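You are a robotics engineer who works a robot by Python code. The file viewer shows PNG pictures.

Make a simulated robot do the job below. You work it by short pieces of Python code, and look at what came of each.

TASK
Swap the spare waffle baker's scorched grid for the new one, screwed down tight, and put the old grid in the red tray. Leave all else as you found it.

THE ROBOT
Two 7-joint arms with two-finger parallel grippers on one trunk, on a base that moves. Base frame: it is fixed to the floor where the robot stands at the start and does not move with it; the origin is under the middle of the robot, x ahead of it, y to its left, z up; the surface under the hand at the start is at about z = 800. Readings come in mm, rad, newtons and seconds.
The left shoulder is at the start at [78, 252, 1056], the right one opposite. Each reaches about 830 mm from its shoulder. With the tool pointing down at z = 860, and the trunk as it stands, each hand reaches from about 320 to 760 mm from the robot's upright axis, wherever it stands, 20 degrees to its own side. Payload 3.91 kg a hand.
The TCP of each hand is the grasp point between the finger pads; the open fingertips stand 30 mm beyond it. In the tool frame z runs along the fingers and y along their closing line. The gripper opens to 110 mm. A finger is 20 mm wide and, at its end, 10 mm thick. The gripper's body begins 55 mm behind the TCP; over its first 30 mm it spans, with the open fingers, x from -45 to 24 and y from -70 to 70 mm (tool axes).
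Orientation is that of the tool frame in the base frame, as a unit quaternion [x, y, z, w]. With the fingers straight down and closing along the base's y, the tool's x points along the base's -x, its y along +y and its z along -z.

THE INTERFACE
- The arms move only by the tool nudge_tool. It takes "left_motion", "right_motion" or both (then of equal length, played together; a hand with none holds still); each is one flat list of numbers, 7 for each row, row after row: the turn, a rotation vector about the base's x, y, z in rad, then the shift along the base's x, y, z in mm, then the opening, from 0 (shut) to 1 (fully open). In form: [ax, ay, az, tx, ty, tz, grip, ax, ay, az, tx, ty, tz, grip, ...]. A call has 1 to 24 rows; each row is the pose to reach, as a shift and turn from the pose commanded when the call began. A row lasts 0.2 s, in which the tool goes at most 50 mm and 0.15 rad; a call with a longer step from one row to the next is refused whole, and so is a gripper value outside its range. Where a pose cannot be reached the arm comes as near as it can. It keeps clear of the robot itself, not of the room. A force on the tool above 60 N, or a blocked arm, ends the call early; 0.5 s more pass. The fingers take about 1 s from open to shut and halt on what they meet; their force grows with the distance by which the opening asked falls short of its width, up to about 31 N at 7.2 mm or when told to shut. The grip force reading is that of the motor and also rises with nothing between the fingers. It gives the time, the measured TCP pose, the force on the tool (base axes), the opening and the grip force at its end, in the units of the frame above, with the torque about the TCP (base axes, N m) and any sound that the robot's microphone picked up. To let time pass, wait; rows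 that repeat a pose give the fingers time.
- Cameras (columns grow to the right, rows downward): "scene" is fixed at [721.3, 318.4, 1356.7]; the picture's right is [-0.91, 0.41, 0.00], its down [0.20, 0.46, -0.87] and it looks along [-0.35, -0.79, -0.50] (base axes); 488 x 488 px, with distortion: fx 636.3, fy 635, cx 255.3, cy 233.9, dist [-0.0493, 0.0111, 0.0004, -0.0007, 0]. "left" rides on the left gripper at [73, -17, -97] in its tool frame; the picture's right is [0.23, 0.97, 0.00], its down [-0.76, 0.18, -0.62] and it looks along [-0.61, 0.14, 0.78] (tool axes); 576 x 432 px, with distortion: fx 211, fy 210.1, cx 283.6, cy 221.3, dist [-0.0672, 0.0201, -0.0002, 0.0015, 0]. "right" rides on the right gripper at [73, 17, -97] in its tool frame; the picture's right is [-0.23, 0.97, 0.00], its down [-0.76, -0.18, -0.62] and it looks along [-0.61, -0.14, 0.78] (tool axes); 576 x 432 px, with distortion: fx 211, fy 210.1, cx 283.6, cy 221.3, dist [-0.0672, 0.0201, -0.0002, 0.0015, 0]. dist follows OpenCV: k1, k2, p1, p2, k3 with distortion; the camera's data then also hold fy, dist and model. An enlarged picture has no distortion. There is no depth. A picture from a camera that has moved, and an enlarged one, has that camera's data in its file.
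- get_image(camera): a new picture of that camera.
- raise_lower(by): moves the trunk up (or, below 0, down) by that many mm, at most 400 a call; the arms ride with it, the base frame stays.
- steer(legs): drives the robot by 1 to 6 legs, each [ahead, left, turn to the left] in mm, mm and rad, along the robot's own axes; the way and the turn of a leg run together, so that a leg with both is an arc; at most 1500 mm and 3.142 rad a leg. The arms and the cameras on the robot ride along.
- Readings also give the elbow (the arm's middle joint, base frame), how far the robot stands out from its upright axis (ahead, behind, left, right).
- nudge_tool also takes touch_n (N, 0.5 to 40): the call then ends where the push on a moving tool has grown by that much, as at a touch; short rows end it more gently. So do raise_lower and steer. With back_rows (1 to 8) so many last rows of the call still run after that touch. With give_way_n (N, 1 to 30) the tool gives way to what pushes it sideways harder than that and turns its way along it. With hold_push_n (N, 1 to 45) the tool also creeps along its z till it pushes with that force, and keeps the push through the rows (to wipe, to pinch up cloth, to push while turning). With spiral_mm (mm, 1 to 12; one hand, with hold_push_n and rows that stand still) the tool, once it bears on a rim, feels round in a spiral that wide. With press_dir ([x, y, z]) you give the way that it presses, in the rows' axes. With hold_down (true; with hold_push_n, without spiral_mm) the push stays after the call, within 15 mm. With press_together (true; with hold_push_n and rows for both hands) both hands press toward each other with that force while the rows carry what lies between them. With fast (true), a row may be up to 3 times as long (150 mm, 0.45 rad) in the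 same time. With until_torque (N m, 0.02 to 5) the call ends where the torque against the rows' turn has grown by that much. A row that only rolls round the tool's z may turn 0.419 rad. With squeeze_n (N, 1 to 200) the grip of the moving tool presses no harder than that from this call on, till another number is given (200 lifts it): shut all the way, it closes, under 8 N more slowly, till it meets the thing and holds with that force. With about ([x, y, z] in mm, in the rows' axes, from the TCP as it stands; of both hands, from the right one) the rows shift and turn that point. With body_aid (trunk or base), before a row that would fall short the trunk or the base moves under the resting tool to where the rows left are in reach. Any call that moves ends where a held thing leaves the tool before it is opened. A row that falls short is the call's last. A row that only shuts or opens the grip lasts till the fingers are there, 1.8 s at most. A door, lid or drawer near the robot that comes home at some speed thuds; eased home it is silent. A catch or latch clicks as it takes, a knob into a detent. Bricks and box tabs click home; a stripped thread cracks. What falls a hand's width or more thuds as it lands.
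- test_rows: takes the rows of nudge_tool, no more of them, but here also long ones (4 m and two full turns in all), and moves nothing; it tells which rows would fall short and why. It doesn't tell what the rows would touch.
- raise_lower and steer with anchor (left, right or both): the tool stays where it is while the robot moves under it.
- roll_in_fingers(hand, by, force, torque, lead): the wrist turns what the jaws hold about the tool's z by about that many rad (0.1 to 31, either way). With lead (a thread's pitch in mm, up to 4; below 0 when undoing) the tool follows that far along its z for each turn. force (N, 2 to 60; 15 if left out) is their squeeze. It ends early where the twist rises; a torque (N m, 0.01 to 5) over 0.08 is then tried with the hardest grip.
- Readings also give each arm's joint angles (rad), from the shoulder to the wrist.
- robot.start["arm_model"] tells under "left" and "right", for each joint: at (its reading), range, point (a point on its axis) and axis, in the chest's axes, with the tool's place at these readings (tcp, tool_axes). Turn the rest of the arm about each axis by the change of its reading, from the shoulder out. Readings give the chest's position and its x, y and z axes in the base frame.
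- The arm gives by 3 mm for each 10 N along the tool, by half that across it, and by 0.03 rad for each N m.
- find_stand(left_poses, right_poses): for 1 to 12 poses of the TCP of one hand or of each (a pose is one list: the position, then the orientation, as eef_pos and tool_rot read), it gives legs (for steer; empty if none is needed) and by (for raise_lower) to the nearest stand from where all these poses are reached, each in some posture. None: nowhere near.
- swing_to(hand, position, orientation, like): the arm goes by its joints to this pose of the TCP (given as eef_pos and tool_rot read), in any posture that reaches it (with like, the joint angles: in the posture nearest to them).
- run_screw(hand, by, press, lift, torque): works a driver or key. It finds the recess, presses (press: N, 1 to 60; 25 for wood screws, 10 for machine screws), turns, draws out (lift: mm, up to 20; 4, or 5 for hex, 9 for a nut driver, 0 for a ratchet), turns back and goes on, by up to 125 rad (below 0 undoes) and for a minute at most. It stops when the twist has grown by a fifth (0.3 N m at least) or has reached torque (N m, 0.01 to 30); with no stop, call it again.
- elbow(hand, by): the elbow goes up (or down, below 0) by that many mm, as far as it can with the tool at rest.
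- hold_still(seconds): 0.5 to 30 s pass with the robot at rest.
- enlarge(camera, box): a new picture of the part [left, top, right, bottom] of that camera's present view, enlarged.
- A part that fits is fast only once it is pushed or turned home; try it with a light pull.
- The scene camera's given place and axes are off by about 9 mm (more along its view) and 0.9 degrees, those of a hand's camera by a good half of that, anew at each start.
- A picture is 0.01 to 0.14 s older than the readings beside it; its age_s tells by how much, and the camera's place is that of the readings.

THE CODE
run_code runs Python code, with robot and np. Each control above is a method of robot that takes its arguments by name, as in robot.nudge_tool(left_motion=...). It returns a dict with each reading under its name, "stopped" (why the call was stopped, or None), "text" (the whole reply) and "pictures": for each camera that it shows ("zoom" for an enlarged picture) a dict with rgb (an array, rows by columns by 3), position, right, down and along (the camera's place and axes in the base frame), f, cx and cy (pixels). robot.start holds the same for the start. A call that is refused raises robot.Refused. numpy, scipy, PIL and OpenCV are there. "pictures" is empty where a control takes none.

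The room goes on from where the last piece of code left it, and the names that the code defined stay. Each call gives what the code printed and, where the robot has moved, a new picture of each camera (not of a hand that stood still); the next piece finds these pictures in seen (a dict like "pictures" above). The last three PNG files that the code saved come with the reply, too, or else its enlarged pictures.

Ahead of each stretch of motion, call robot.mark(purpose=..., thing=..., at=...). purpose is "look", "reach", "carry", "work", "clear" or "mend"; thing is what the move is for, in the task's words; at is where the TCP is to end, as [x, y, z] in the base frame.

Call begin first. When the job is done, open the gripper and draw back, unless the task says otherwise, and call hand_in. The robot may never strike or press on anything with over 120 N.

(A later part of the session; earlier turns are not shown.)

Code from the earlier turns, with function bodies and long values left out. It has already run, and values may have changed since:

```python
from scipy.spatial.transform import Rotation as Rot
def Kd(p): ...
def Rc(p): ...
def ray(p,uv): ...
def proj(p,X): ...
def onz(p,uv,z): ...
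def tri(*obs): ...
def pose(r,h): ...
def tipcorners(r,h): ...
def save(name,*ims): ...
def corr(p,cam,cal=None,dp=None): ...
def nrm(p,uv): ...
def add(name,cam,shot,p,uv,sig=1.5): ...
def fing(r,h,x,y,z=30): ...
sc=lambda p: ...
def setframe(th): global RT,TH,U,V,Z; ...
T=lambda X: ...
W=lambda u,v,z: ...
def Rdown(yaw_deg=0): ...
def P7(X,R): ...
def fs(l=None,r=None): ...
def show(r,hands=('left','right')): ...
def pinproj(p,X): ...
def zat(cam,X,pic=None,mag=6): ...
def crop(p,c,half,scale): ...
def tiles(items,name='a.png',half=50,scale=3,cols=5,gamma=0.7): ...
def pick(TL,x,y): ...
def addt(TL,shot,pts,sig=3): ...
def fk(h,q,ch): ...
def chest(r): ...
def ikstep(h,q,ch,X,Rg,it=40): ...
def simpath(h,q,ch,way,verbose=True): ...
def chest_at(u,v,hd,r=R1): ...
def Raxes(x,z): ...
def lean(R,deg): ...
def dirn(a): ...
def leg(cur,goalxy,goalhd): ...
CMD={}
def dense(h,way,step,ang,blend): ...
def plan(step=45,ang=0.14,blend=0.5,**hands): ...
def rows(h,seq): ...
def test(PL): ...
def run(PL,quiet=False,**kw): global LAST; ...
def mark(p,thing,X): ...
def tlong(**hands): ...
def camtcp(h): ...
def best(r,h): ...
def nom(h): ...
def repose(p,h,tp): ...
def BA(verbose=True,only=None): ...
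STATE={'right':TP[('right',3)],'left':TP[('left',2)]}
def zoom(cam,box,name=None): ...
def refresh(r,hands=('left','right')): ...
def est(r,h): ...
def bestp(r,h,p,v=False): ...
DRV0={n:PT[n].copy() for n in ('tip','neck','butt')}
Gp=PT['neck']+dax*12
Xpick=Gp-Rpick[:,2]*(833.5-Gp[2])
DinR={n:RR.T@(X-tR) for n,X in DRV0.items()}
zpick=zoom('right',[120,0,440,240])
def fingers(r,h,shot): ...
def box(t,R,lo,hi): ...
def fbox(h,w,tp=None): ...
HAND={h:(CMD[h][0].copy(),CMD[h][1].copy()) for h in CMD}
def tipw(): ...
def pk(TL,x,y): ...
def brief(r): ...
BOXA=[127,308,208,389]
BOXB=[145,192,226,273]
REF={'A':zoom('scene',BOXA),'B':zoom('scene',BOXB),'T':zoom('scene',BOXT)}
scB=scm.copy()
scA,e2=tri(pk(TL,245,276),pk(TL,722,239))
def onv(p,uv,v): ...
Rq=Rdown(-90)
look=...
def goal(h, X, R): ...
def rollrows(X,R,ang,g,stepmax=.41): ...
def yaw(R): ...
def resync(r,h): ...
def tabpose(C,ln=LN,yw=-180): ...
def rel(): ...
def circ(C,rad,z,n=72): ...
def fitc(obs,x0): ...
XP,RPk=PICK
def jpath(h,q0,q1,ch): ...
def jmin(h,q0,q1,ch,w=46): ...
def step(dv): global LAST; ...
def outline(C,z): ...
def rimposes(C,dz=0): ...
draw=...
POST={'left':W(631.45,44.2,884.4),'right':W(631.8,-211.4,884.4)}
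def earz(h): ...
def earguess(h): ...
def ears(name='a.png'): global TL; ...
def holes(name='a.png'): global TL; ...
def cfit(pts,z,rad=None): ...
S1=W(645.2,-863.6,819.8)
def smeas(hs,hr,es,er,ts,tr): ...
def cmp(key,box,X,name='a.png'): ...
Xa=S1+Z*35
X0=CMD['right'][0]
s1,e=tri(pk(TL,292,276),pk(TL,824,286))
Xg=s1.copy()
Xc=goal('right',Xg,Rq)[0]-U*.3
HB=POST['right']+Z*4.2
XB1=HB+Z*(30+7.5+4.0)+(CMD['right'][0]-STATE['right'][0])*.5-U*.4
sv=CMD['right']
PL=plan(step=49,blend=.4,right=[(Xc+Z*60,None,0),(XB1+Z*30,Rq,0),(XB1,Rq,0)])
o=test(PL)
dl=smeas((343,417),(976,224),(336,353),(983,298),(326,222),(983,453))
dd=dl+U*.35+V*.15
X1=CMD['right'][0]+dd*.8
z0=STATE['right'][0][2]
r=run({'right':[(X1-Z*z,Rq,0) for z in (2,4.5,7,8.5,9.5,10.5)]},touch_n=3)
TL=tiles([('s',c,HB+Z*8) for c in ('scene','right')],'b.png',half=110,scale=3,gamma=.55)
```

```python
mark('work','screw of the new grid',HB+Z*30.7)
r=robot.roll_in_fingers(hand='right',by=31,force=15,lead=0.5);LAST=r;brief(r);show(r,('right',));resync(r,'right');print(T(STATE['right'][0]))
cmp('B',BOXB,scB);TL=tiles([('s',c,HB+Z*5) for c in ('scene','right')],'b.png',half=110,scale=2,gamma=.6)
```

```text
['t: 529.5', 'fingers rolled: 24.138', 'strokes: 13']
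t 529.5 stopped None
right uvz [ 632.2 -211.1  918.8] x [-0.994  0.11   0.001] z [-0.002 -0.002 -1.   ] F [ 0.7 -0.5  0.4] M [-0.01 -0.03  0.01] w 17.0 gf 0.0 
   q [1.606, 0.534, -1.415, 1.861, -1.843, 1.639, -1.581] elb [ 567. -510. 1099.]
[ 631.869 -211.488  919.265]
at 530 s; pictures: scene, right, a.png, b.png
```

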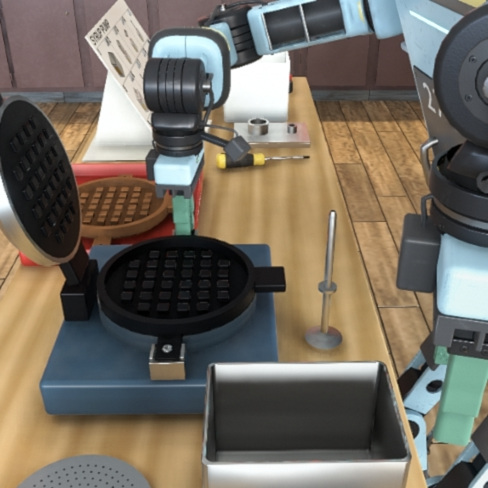

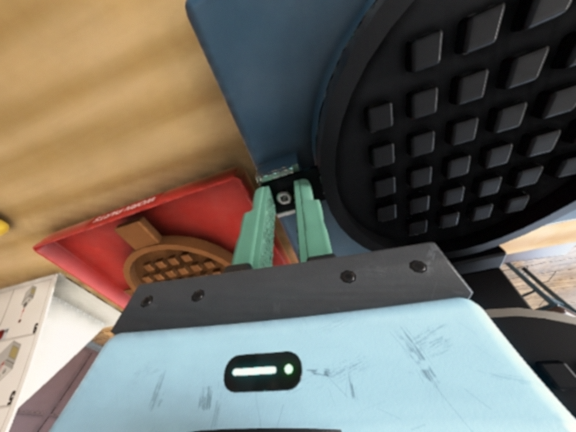

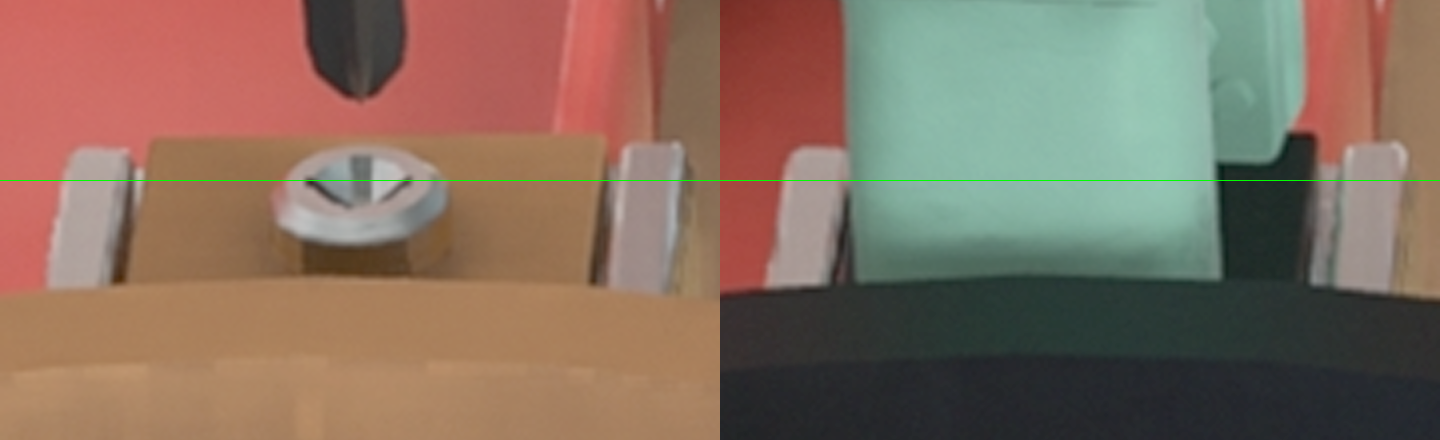

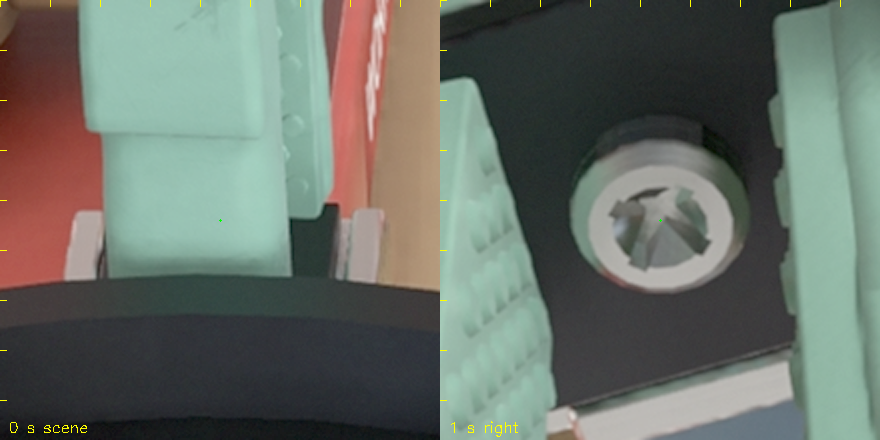

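```python
r=robot.roll_in_fingers(hand='right',by=11,force=15,lead=0.05);LAST=r;brief(r);show(r,('right',));resync(r,'right');print(T(STATE['right'][0]))
cmp('B',BOXB,scB);TL=tiles([('s',c,HB+Z*5) for c in ('scene','right')],'b.png',half=110,scale=2,gamma=.6)
```

```text
['t: 558.0', 'fingers rolled: 7.941', 'strokes: 7', 'stopped: it turns too hard, or the strokes slip, at about 0.15 N m']
t 558.0 stopped it turns too hard, or the strokes slip, at about 0.15 N m
right uvz [ 631.9 -212.7  919. ] x [ 0.177  0.984 -0.003] z [-0.016 -0.    -1.   ] F [ 0.3 -0.2  0.2] M [ 0.01 -0.01 -0.02] w 16.8 gf 0.1 
   q [1.51, 0.517, -1.293, 1.852, -1.894, 1.726, 0.021] elb [ 558. -512. 1072.]
[ 631.845 -211.983  919.501]
at 558 s; pictures: scene, right, a.png, b.png
```

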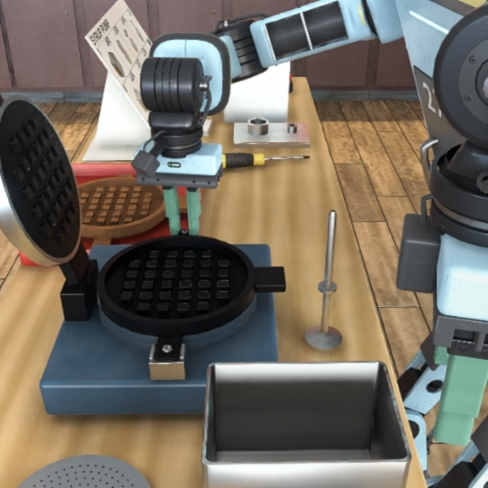

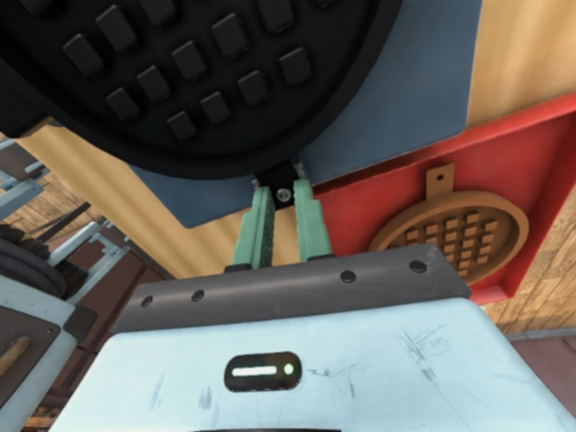

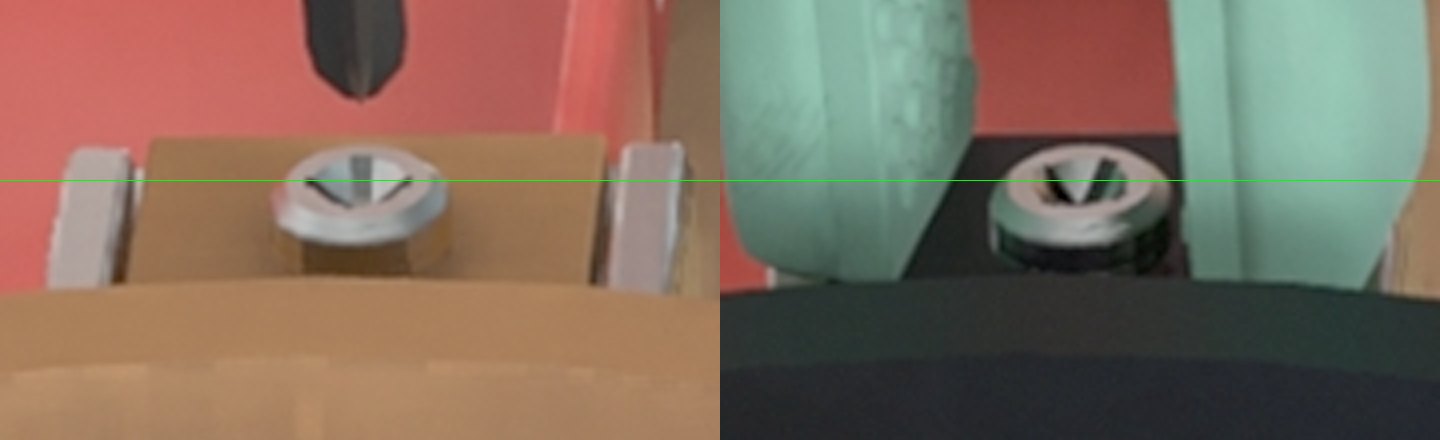

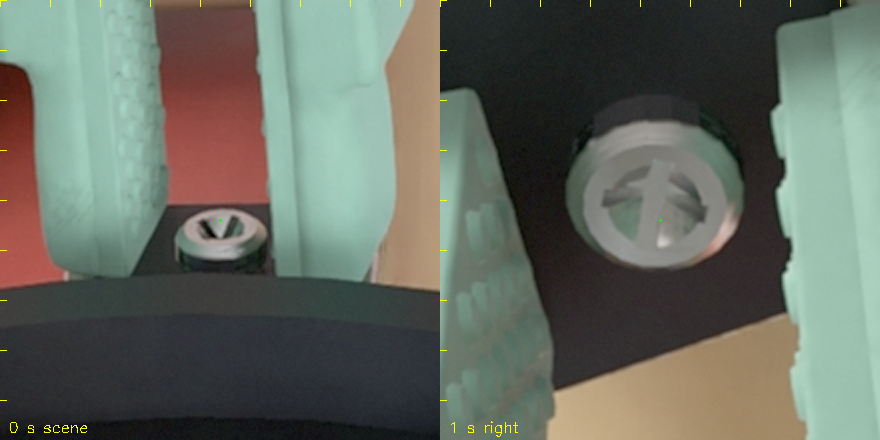

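```python
X0=CMD['right'][0];XlH,RlH=HAND['left'];XrH,RrH=HAND['right']
XPm=Xpick.copy()
tlong(right=[(X0+Z*40,CMD['right'][1],.2),(XPm+Z*70,RPk,.5),(XPm,RPk,.5),(XPm+Z*95,RPk,.25),(XrH,RrH,.25),(XrH,RrH,.25)],left=[(*CMD['left'],.55)]*4+[(XlH+Z*95,RlH,.55),(XlH,RlH,.3)])
PL=plan(blend=.4,right=[(X0+Z*40,None,.2),(XPm+Z*70,RPk,.5),(XPm+Z*30,RPk,.5)]);o=test(PL)
if 'every row' in o['text']:
    mark('reach','screwdriver',XPm);r=run(PL,squeeze_n=200)
    GAM=1;zc=corr(zoom('right',[140,10,440,235]),'right')
    save('b.png',draw(zc,[np.array([DRV0['butt'],DRV0['tip']])]+fbox('right',55,(STATE['right'][0]-Z*30,STATE['right'][1]))[1::6],[Gp],scale=2))
```

```text
every row is in reach
14 rows: every row is in reach
right dev [-1.4 -1.  -0.5] [0.09 0.24 0.4 ]
t 561.2 stopped None
right uvz [ 511.8 -650.3  863. ] x [0.972 0.228 0.046] z [ 0.044  0.012 -0.999] F [ 0.1 -0.5  0.8] M [ 0.02 -0.   -0.05] w 54.1 gf 0.0 
   q [1.194, 1.838, -1.456, 2.115, -1.752, 0.915, 0.272] elb [ 270. -745. 1234.]
at 561 s; pictures: scene, right, b.png
```

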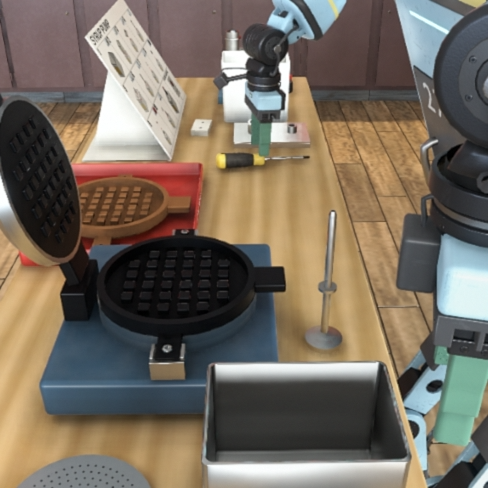

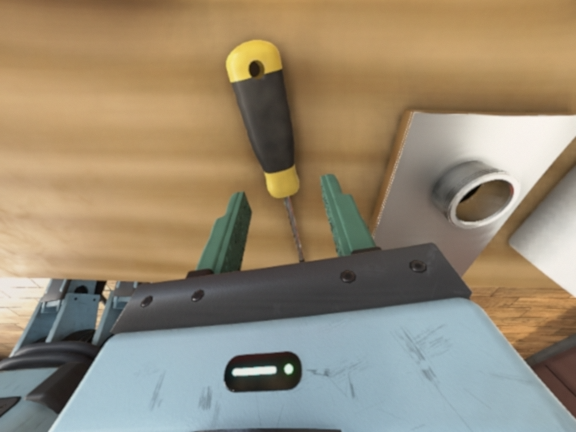

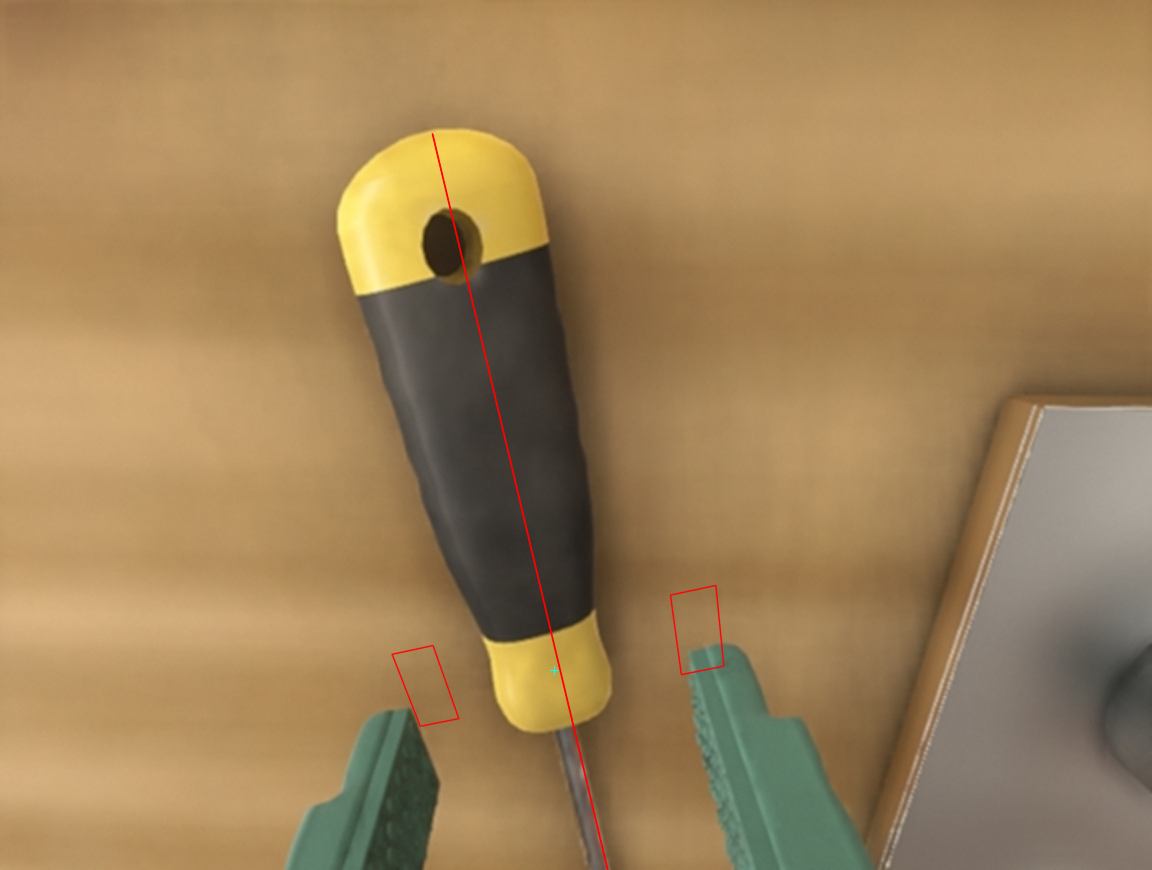

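```python
Xc,Rc_=goal('right',Xpick+V*1.2+Z*.2,RPk)
r=run({'right':[((CMD['right'][0]+Xc*1.5)/2.5,Rc_,.45),(Xc,Rc_,.45),(Xc,Rc_,0)]});PICK3=STATE['right']
zr0=zoom('right',[120,0,440,240])
assert 24<r['right_grip_width']<30
PL=plan(right=[(Xc+Z*95,None,0),(XrH,RrH,0)],left=[(W(520,-80,1157),Rdown(-6),.58),(XlH+Z*100,RlH,.58)]);o=test(PL)
if 'every row' in o['text']:
    mark('carry','screwdriver',XrH);r=run(PL)
    zr=zoom('right',[120,0,440,240]);save('a.png',zpick['rgb'],zr['rgb'])
    tR,RR=STATE['right'];Dn={n:tR+RR@(X*np.array([1,0,1])) for n,X in DinR.items()}
    ov=fbox('right',26.3)+fbox('left',r['left_grip_width'])+[np.array([Dn['tip'],Dn['butt']])]
    zs1=zoom('scene',[185,20,266,101]);zs2=zoom('scene',[185,90,266,171]);zs3=zoom('scene',[185,135,266,216])
    save('b.png',draw(sc(zs1),ov),draw(sc(zs2),ov),draw(sc(zs3),ov))
    zl=zoom('left',[215,110,355,215]);save('c.png',draw(corr(zl,'left'),ov,[Dn['butt'],Dn['butt']-Z*22,Dn['neck']+Z*22],scale=2))
```

```text
right dev [-0.6 -0.9  0.2] [0.19 0.07 0.32]
t 562.4 stopped None
right uvz [ 513.8 -647.4  834.1] x [0.974 0.221 0.054] z [ 0.053  0.012 -0.999] F [-0.3 -1.   0.4] M [0.01 0.03 0.03] w 26.7 gf 31.5 
   q [1.159, 1.78, -1.496, 2.077, -1.822, 0.848, 0.328] elb [ 285. -746. 1220.]
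17 rows: every row is in reach
right dev [0.1 1.8 1.4] [ 0.22 -0.25  0.03]
left dev [-0.8 -0.1  0.9] [0.23 0.   0.17]
t 566.4 stopped None
right uvz [ 569.4 -279.1 1011.5] x [-0.004 -0.004  1.   ] z [0.033 0.999 0.004] F [ 0.2  0.4 -0.9] M [0.01 0.01 0.  ] w 26.7 gf 31.1 
   q [1.74, 1.279, -1.988, 2.154, 0.405, 0.6, -2.482] elb [ 425. -703. 1158.]
left uvz [ 569.1 -258.3 1157.9] x [-0.999  0.032 -0.011] z [ 0.012  0.014 -1.   ] F [ 0.7 -0.  -0.1] M [-0.01 -0.03  0.02] w 63.7 gf 0.0 
   q [2.318, -0.199, -1.504, 1.337, 1.929, -1.658, 1.374] elb [ 492.   35. 1317.]
at 566 s; pictures: scene, right, left, a.png, b.png, c.png
```

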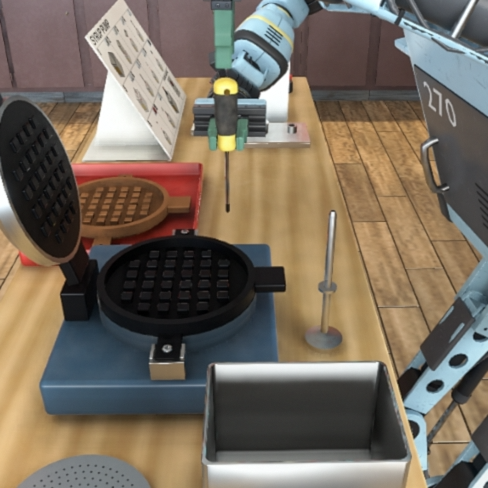

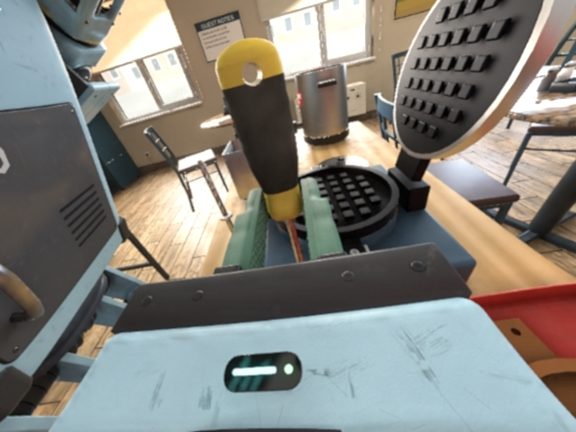

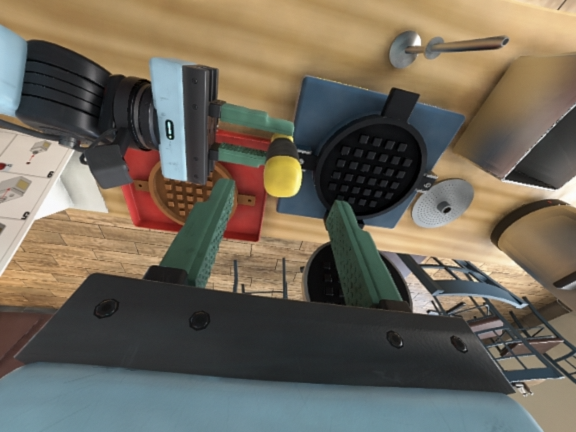

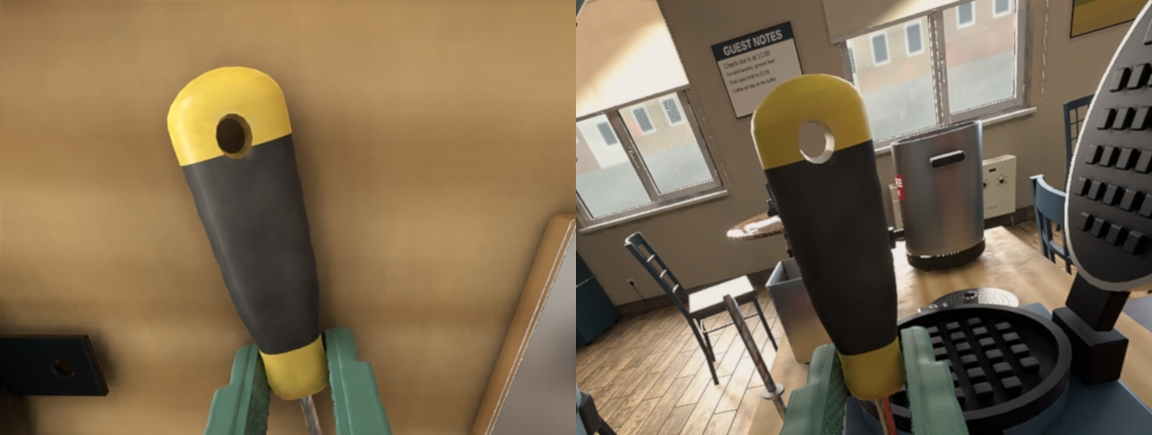

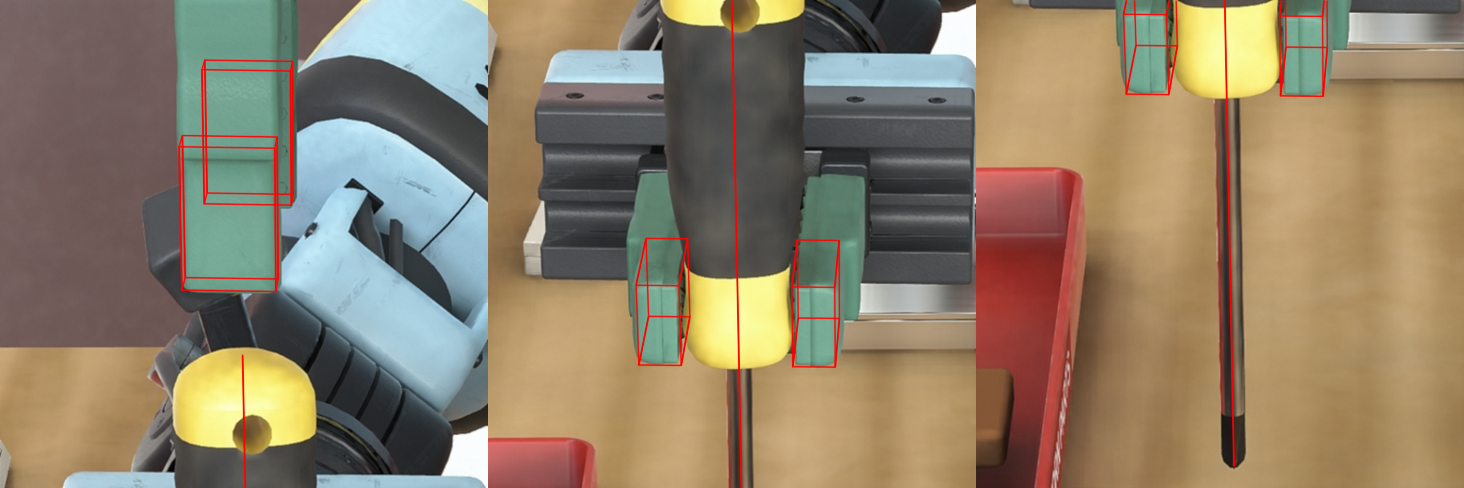

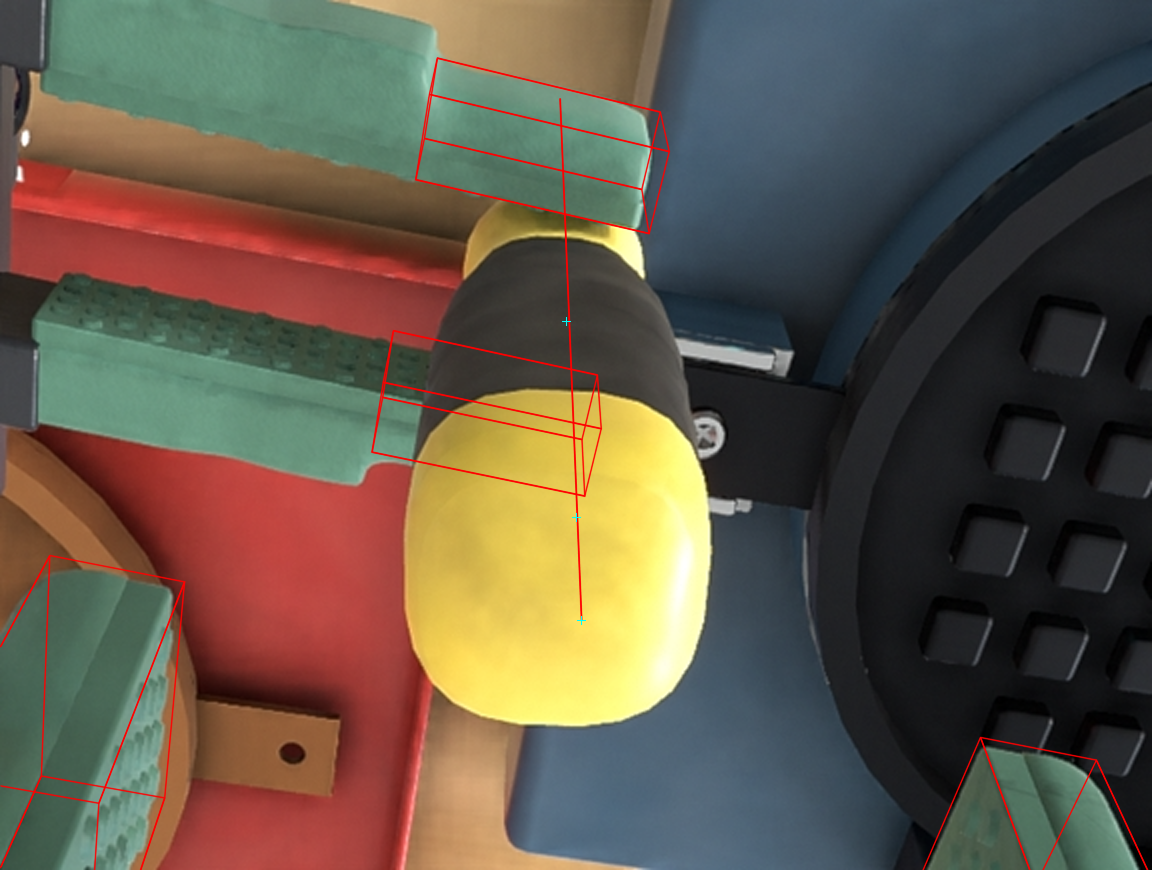

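```python
bt=Dn['butt']+U*.1-V*2.0-Z*.8;tp=Dn['tip']+U*.5-V*1.0-Z*.8
ax=(tp-bt)/np.linalg.norm(tp-bt);print(T(bt),T(tp),T(ax))
Rl=Raxes(Rdown(-2)[:,0],ax);Xl=bt+ax*45
Xc,Rc_=goal('left',Xl,Rl)
mark('reach','screwdriver',Xl)
PL=plan(step=35,left=[(Xc,Rc_,.45)]);PL['left']+=[(Xc,Rc_,0.)]
r=run(PL,squeeze_n=200);refresh(r)
assert 26<r['left_grip_width']<33 and not r['stopped']
HAND3={h:(CMD[h][0].copy(),CMD[h][1].copy()) for h in CMD};print(rel());zhand3=zoom('right',[120,0,440,240])
Xr_,Rr_=CMD['right'];Xw=Xr_-Rr_[:,2]*55
mark('clear','screwdriver',Xw)
r=run({'right':[(Xr_,Rr_,.42),(Xr_-Rr_[:,2]*28,Rr_,.42),(Xw,Rr_,.42)]},quiet=True)
TL=tiles([('tip',c,tipw()) for c in ('scene','left')],half=80,scale=3)
```

```text
[ 569.802 -258.206 1102.023] [ 571.074 -256.627  897.471] [ 0.006  0.008 -1.   ]
left dev [-1.  -1.6 -1.3] [0.23 0.17 0.4 ]
t 568.1 stopped None
left uvz [ 570.6 -258.7 1055. ] x [-0.999  0.032 -0.003] z [ 0.003  0.007 -1.   ] F [-0.2 -0.1  0.4] M [ 0.05  0.02 -0.02] w 28.8 gf 30.9 
   q [2.169, -0.188, -1.644, 1.447, 1.812, -1.494, 1.429] elb [ 505.   41. 1264.]
(array([-16.214,  -0.17 ,  19.579]), array([-116.917,   -0.311,   19.299]))
right dev [-0.3  1.7  1.2] [ 0.13 -0.21 -0.03]
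at 569 s; pictures: scene, right, left, a.png
```

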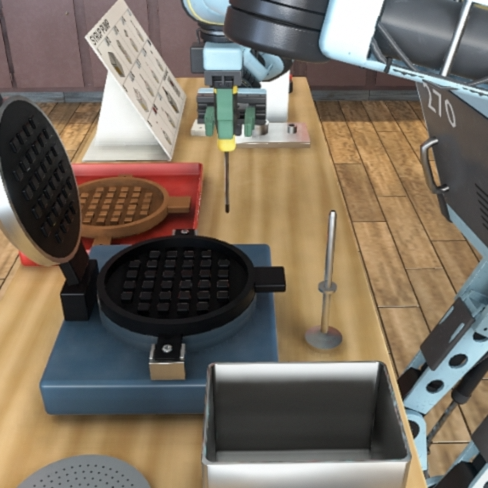

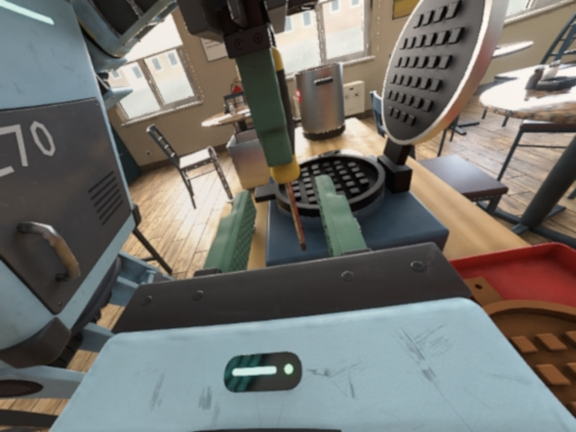

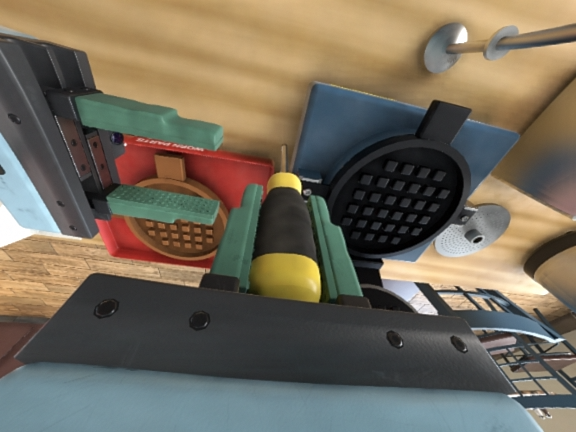

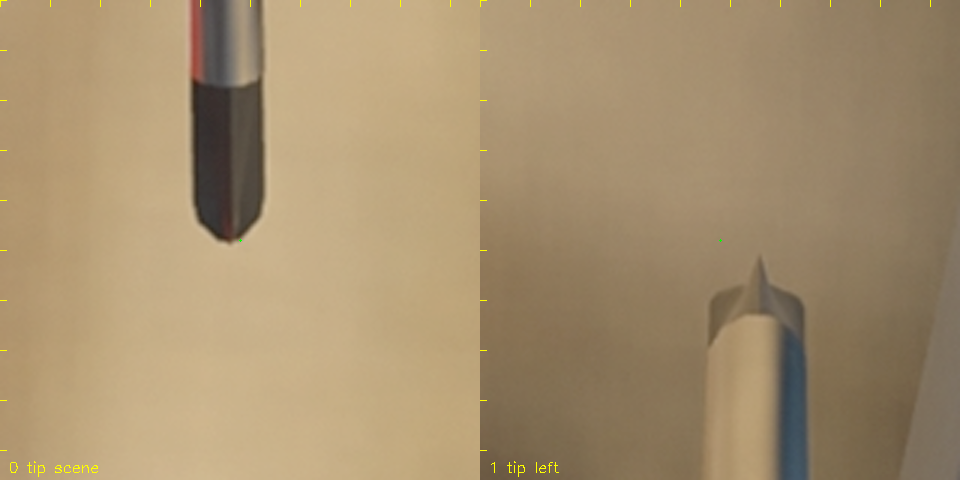

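```python
t1,e=tri(pk(TL,230,243),pk(TL,759,256));tL,RL=STATE['left'];TIP=RL.T@(t1-tL);print(TIP,e)
TL=tiles([('B','left',scB),('B','scene',scB),('A','scene',scA)],half=35,scale=6,gamma=.9)
FT={'A':zoom('scene',BOXA),'B':zoom('scene',BOXB)}
```

```text
[ -0.348   1.261 159.073] [0.4, 0.4]
at 569 s; pictures: a.png
```

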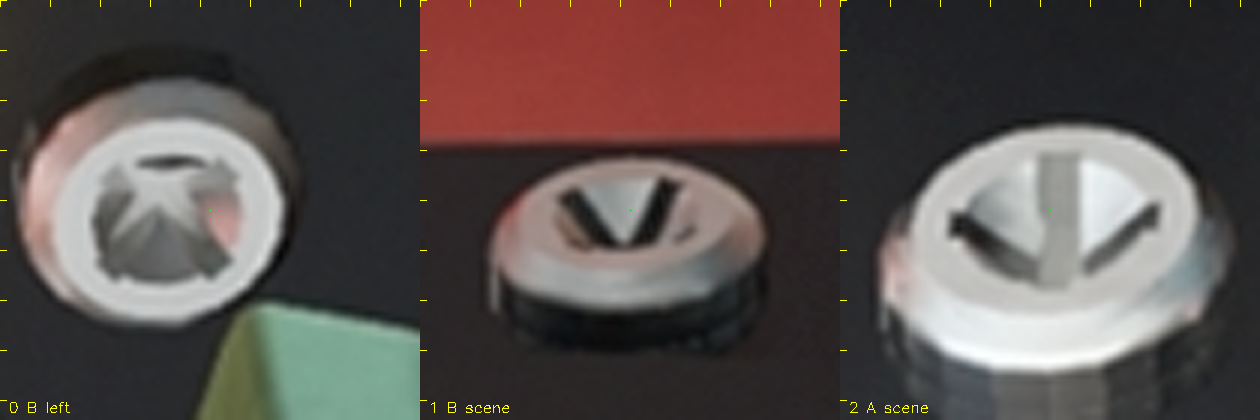

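```python
def arm(a,b,z=892.8):
    d_=T(onz(*pk(TL,*a),z)-onz(*pk(TL,*b),z));return round(float(np.degrees(np.arctan2(d_[1],d_[0]))%90),1)
print('B',arm((115,165),(220,270)),arm((230,165),(105,272)),arm((568,192),(630,212)),arm((672,181),(630,212)),'A',arm((952,222),(1158,210)),arm((1062,155),(1055,216)))
# flute direction in the counter's axes for a hand yaw y
fl=lambda R:(np.degrees(np.arctan2(*T(R@np.array([73,-17,0]))[1::-1])))%90
print([ (y,round(fl(Rdown(y)))) for y in (-21,0,15,30)])
```

```text
B 53.9 57.0 58.0 58.5 A 4.1 1.5
[(-21, 82), (0, 13), (15, 28), (30, 43)]
at 569 s; pictures: none, as the robot has not moved
```

```python
SB_=W(631.8,-211.35,892.8);Rs=Rdown(44);Xs=SB_+Z*4-Rs@TIP
Xc,Rc_=goal('left',Xs,Rs)
Rm=Rot.from_matrix([CMD['left'][1],Rc_]).mean([.25,.75]).as_matrix()
PL=plan(step=30,left=[(CMD['left'][0]*.25+Xc*.75+Z*14,Rm,0),(Xc,Rc_,0)]);o=test(PL)
print([T(X+R@TIP).round().tolist() for X,R,g in PL['left']])
if 'every row' in o['text']:
    mark('reach','screw of the new grid',Xs);r=run(PL)
    TL=tiles([('tip',c,SB_+Z*3) for c in ('scene','left')],half=60,scale=4);print(T(tipw()-SB_))
```

```text
7 rows: every row is in reach
[[578.0, -252.0, 899.0], [588.0, -244.0, 902.0], [599.0, -236.0, 905.0], [609.0, -228.0, 909.0], [619.0, -220.0, 909.0], [629.0, -214.0, 902.0], [634.0, -210.0, 898.0]]
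left dev [0.7 1.8 0.4] [0.25 0.24 0.31]
t 571.3 stopped None
left uvz [ 634.4 -209.1 1058.2] x [-0.72  -0.694 -0.004] z [ 0.002  0.004 -1.   ] F [ 0.1 -0.2 -0.3] M [-0.02  0.02  0.  ] w 28.7 gf 31.0 
   q [2.189, -0.101, -1.712, 1.328, 1.855, -1.478, 2.007] elb [ 507.   70. 1268.]
[1.892 4.054 5.707]
at 571 s; pictures: scene, left, a.png
```

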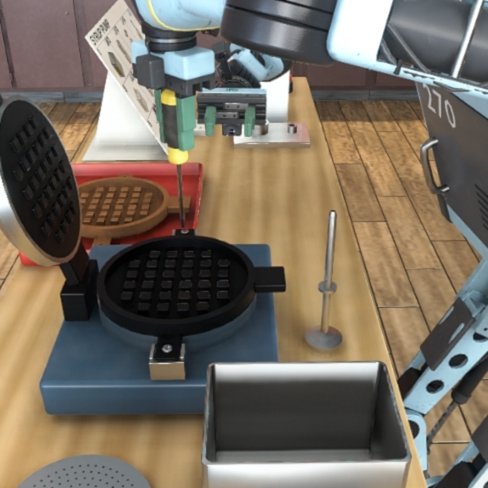

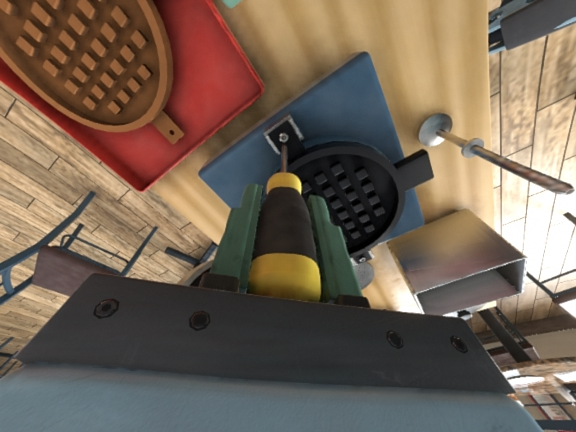

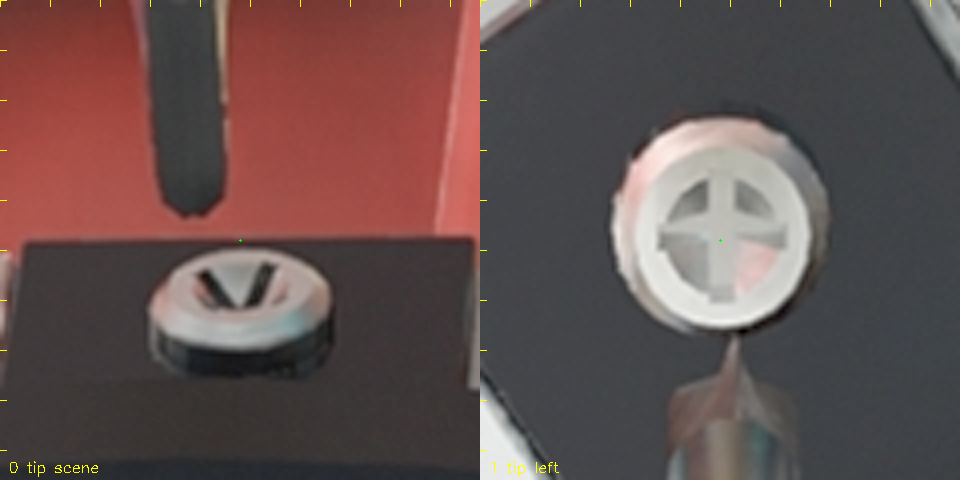

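```python
t1,e=tri(pk(TL,191,215),pk(TL,735,338));s1,e2=tri(pk(TL,240,282),pk(TL,722,239));print(T(t1-s1),e,e2)
dd=s1+Z*1.5-t1
Xc=CMD['left'][0]+dd*np.array([.92,.92,1]);Rn=CMD['left'][1]
r=run({'left':[(Xc,Rn,0)]})
TL=tiles([('tip',c,SB_+Z*3) for c in ('scene','left')],half=60,scale=4);print(T(tipw()-SB_))
```

```text
[1.732 2.785 6.195] [0.5, 0.5] [0.1, 0.1]
left dev [1.1 1.6 1.4] [0.23 0.18 0.16]
t 571.8 stopped None
left uvz [ 633.  -213.3 1054.8] x [-0.723 -0.691 -0.005] z [ 0.001  0.006 -1.   ] F [ 0.8 -0.1 -2.3] M [0.02 0.02 0.03] w 28.7 gf 31.3 
   q [2.183, -0.106, -1.716, 1.33, 1.85, -1.471, 2.012] elb [ 507.   68. 1265.]
[0.758 1.175 2.008]
at 572 s; pictures: scene, left, a.png
```

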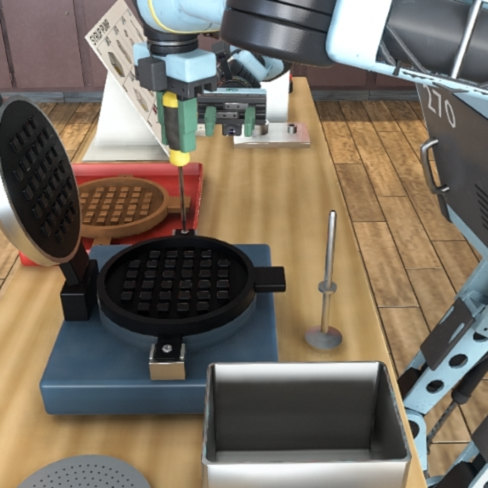

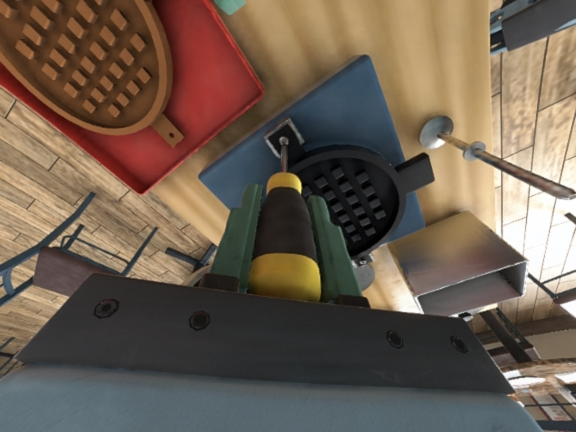

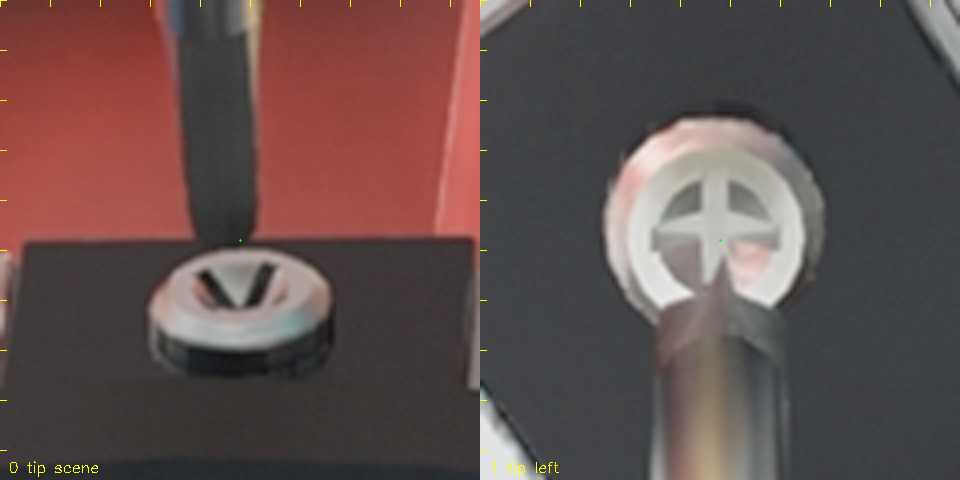

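```python
t1,e=tri(pk(TL,224,252),pk(TL,724,252));s1,e2=tri(pk(TL,240,282),pk(TL,715,238));print(T(t1-s1),e,e2)
dd=s1-t1;X1=CMD['left'][0]+dd*np.array([.85,.85,1])
mark('work','screw of the new grid',X1-Z*3)
r=run({'left':[(X1+Z*.5,Rn,0),(X1-Z*2,Rn,0),(X1-Z*4,Rn,0),(X1-Z*5.5,Rn,0)]});brief(r)
TL=tiles([('tip',c,SB_+Z*3) for c in ('scene','left')],half=60,scale=4);print(T(tipw()-SB_))
```

```text
[0.237 0.277 2.166] [0.4, 0.4] [0.2, 0.2]
left dev [1.  0.1 2.5] [0.28 0.3  0.09]
t 572.7 stopped None
left uvz [ 633.  -213.8 1046.9] x [-0.723 -0.691 -0.003] z [-0.001  0.004 -1.   ] F [-0.8  0.3  5.5] M [0.03 0.05 0.01] w 28.7 gf 30.7 
   q [2.171, -0.112, -1.721, 1.328, 1.841, -1.464, 2.014] elb [ 508.   68. 1262.]
['t: 572.7', "left joints allow a turn about the tool's z of: [5.061, -1.047]"]
[ 0.182 -0.401 -4.543]
at 573 s; pictures: scene, right, left, a.png
```

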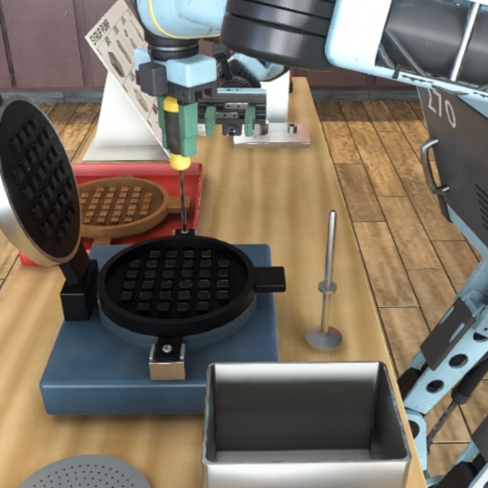

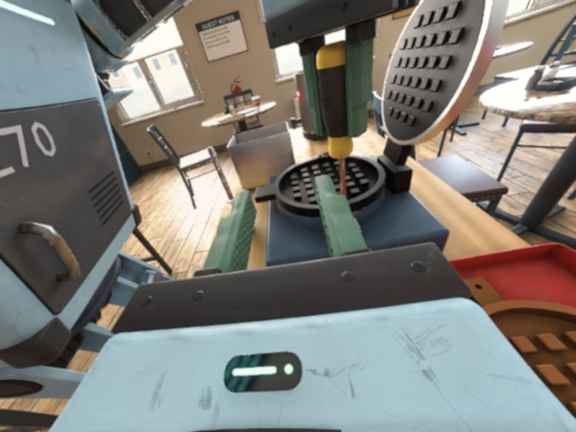

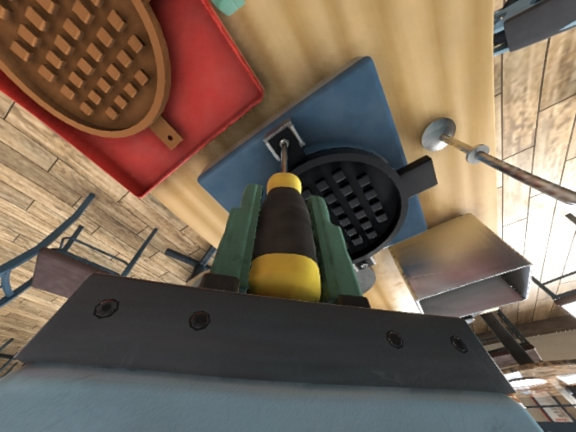

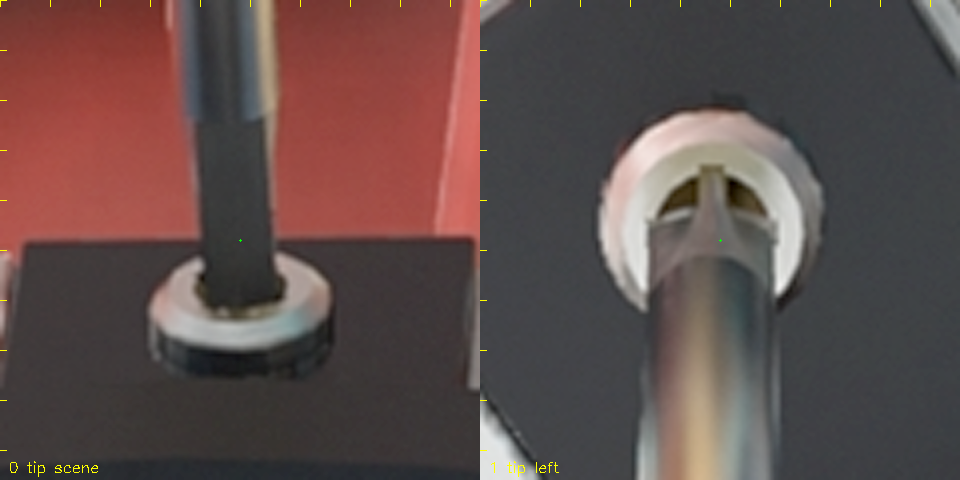

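```python
def tighten(total,tq,push=18,stepa=.07):
    X,R=CMD['left'];tp=X+R@TIP;y0=yaw(STATE['left'][1]);seq=[]
    for a_ in np.concatenate([[0.005,.02],np.arange(.06,total,stepa)])[:24]:
        R2_=Rot.from_rotvec(-Z*a_).as_matrix()@R;seq.append((tp-R2_@TIP,R2_,0))
    r=run({'left':seq},hold_push_n=push,until_torque=tq);print('turned deg',y0-yaw(STATE['left'][1]));return r
r=tighten(1.5,.6)
TL=tiles([('tip',c,SB_+Z*3) for c in ('scene','left')],half=60,scale=4);print(T(tipw()-SB_))
```

```text
left dev [ 1.1 -0.2  2.3] [ 0.59  0.03 40.14]
!! ['t: 578.7', "left joints allow a turn about the tool's z of: [4.189, -1.745]", 'stopped in row 14 (left hand): the torque grew by the amount asked; the commanded pose is now the measured one']
t 578.7 stopped stopped in row 14 (left hand): the torque grew by the amount asked; the commanded pose is now the measured one
left uvz [ 631.9 -212.4 1047.5] x [-1.    -0.002  0.001] z [-0.001  0.006 -1.   ] F [-1.9  0.3 -2. ] M [0.04 0.15 0.06] w 28.7 gf 31.3 
   q [2.115, -0.103, -1.649, 1.332, 1.766, -1.525, 1.271] elb [ 513.   71. 1247.]
turned deg 43.59364612102352
[ 0.327  0.665 -4.767]
at 579 s; pictures: scene, left, a.png
```

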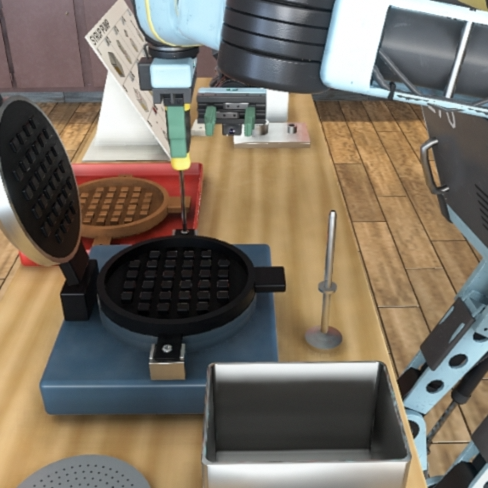

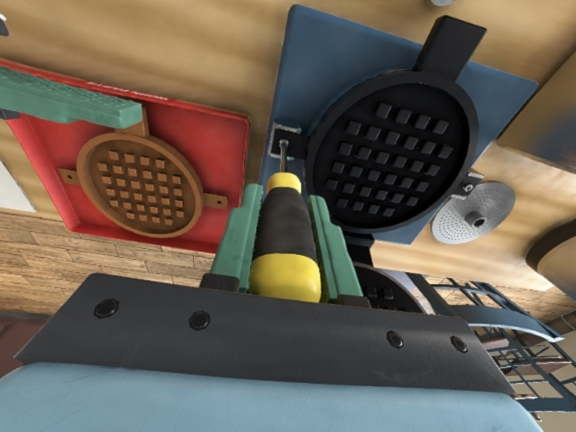

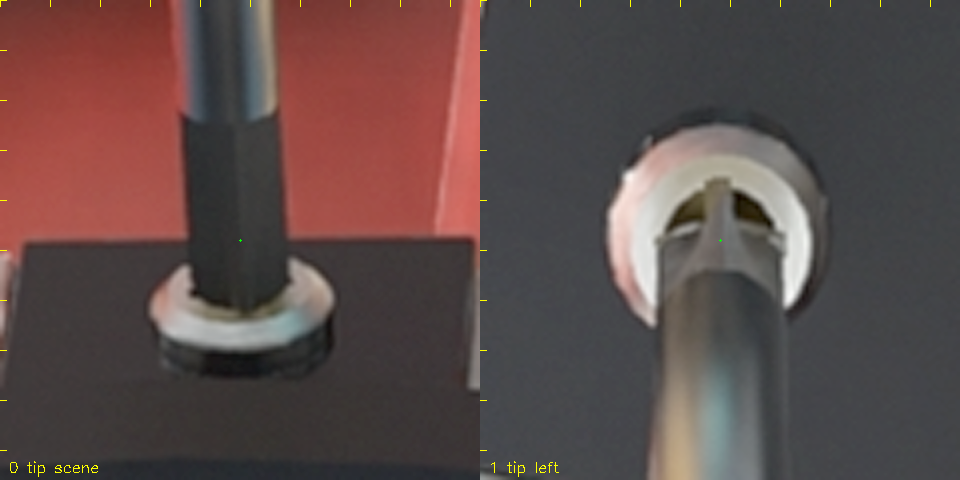

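```python
SA_=W(631.45,44.25,893.0);Rs=Rdown(-10);XA=SA_+Z*3-Rs@TIP
X0=CMD['left'][0]
PL=plan(left=[(X0+Z*40,None,0),(XA+Z*32,Rs,0),(XA,Rs,0)],blend=.35);o=test(PL)
print([T(X+R@TIP).round().tolist() for X,R,g in PL['left']])
if 'every row' in o['text']:
    mark('reach','second screw of the new grid',XA);r=run(PL)
    TL=tiles([('tip',c,SA_+Z*3) for c in ('scene','left')],half=60,scale=4);print(T(tipw()-SA_))
    cmp('B',BOXB,scB,'b.png');TB=zoom('scene',BOXB)
```

```text
9 rows: every row is in reach
[[632.0, -209.0, 910.0], [632.0, -185.0, 928.0], [632.0, -144.0, 928.0], [632.0, -103.0, 928.0], [632.0, -61.0, 928.0], [632.0, -20.0, 928.0], [632.0, 21.0, 927.0], [631.0, 42.0, 913.0], [631.0, 44.0, 896.0]]
left dev [-0.9 -1.4 -1.3] [-0.06 -0.22  0.17]
t 580.8 stopped None
left uvz [ 629.9   43.1 1053.7] x [-0.986  0.169 -0.004] z [ 0.004 -0.002 -1.   ] F [ 0.   0.2 -1.1] M [ 0.02 -0.04  0.  ] w 28.7 gf 30.6 
   q [2.115, 0.595, -1.648, 1.775, 1.719, -1.562, 0.846] elb [ 441.  287. 1242.]
[-0.323 -1.545  1.725]
at 581 s; pictures: scene, right, left, a.png, b.png
```

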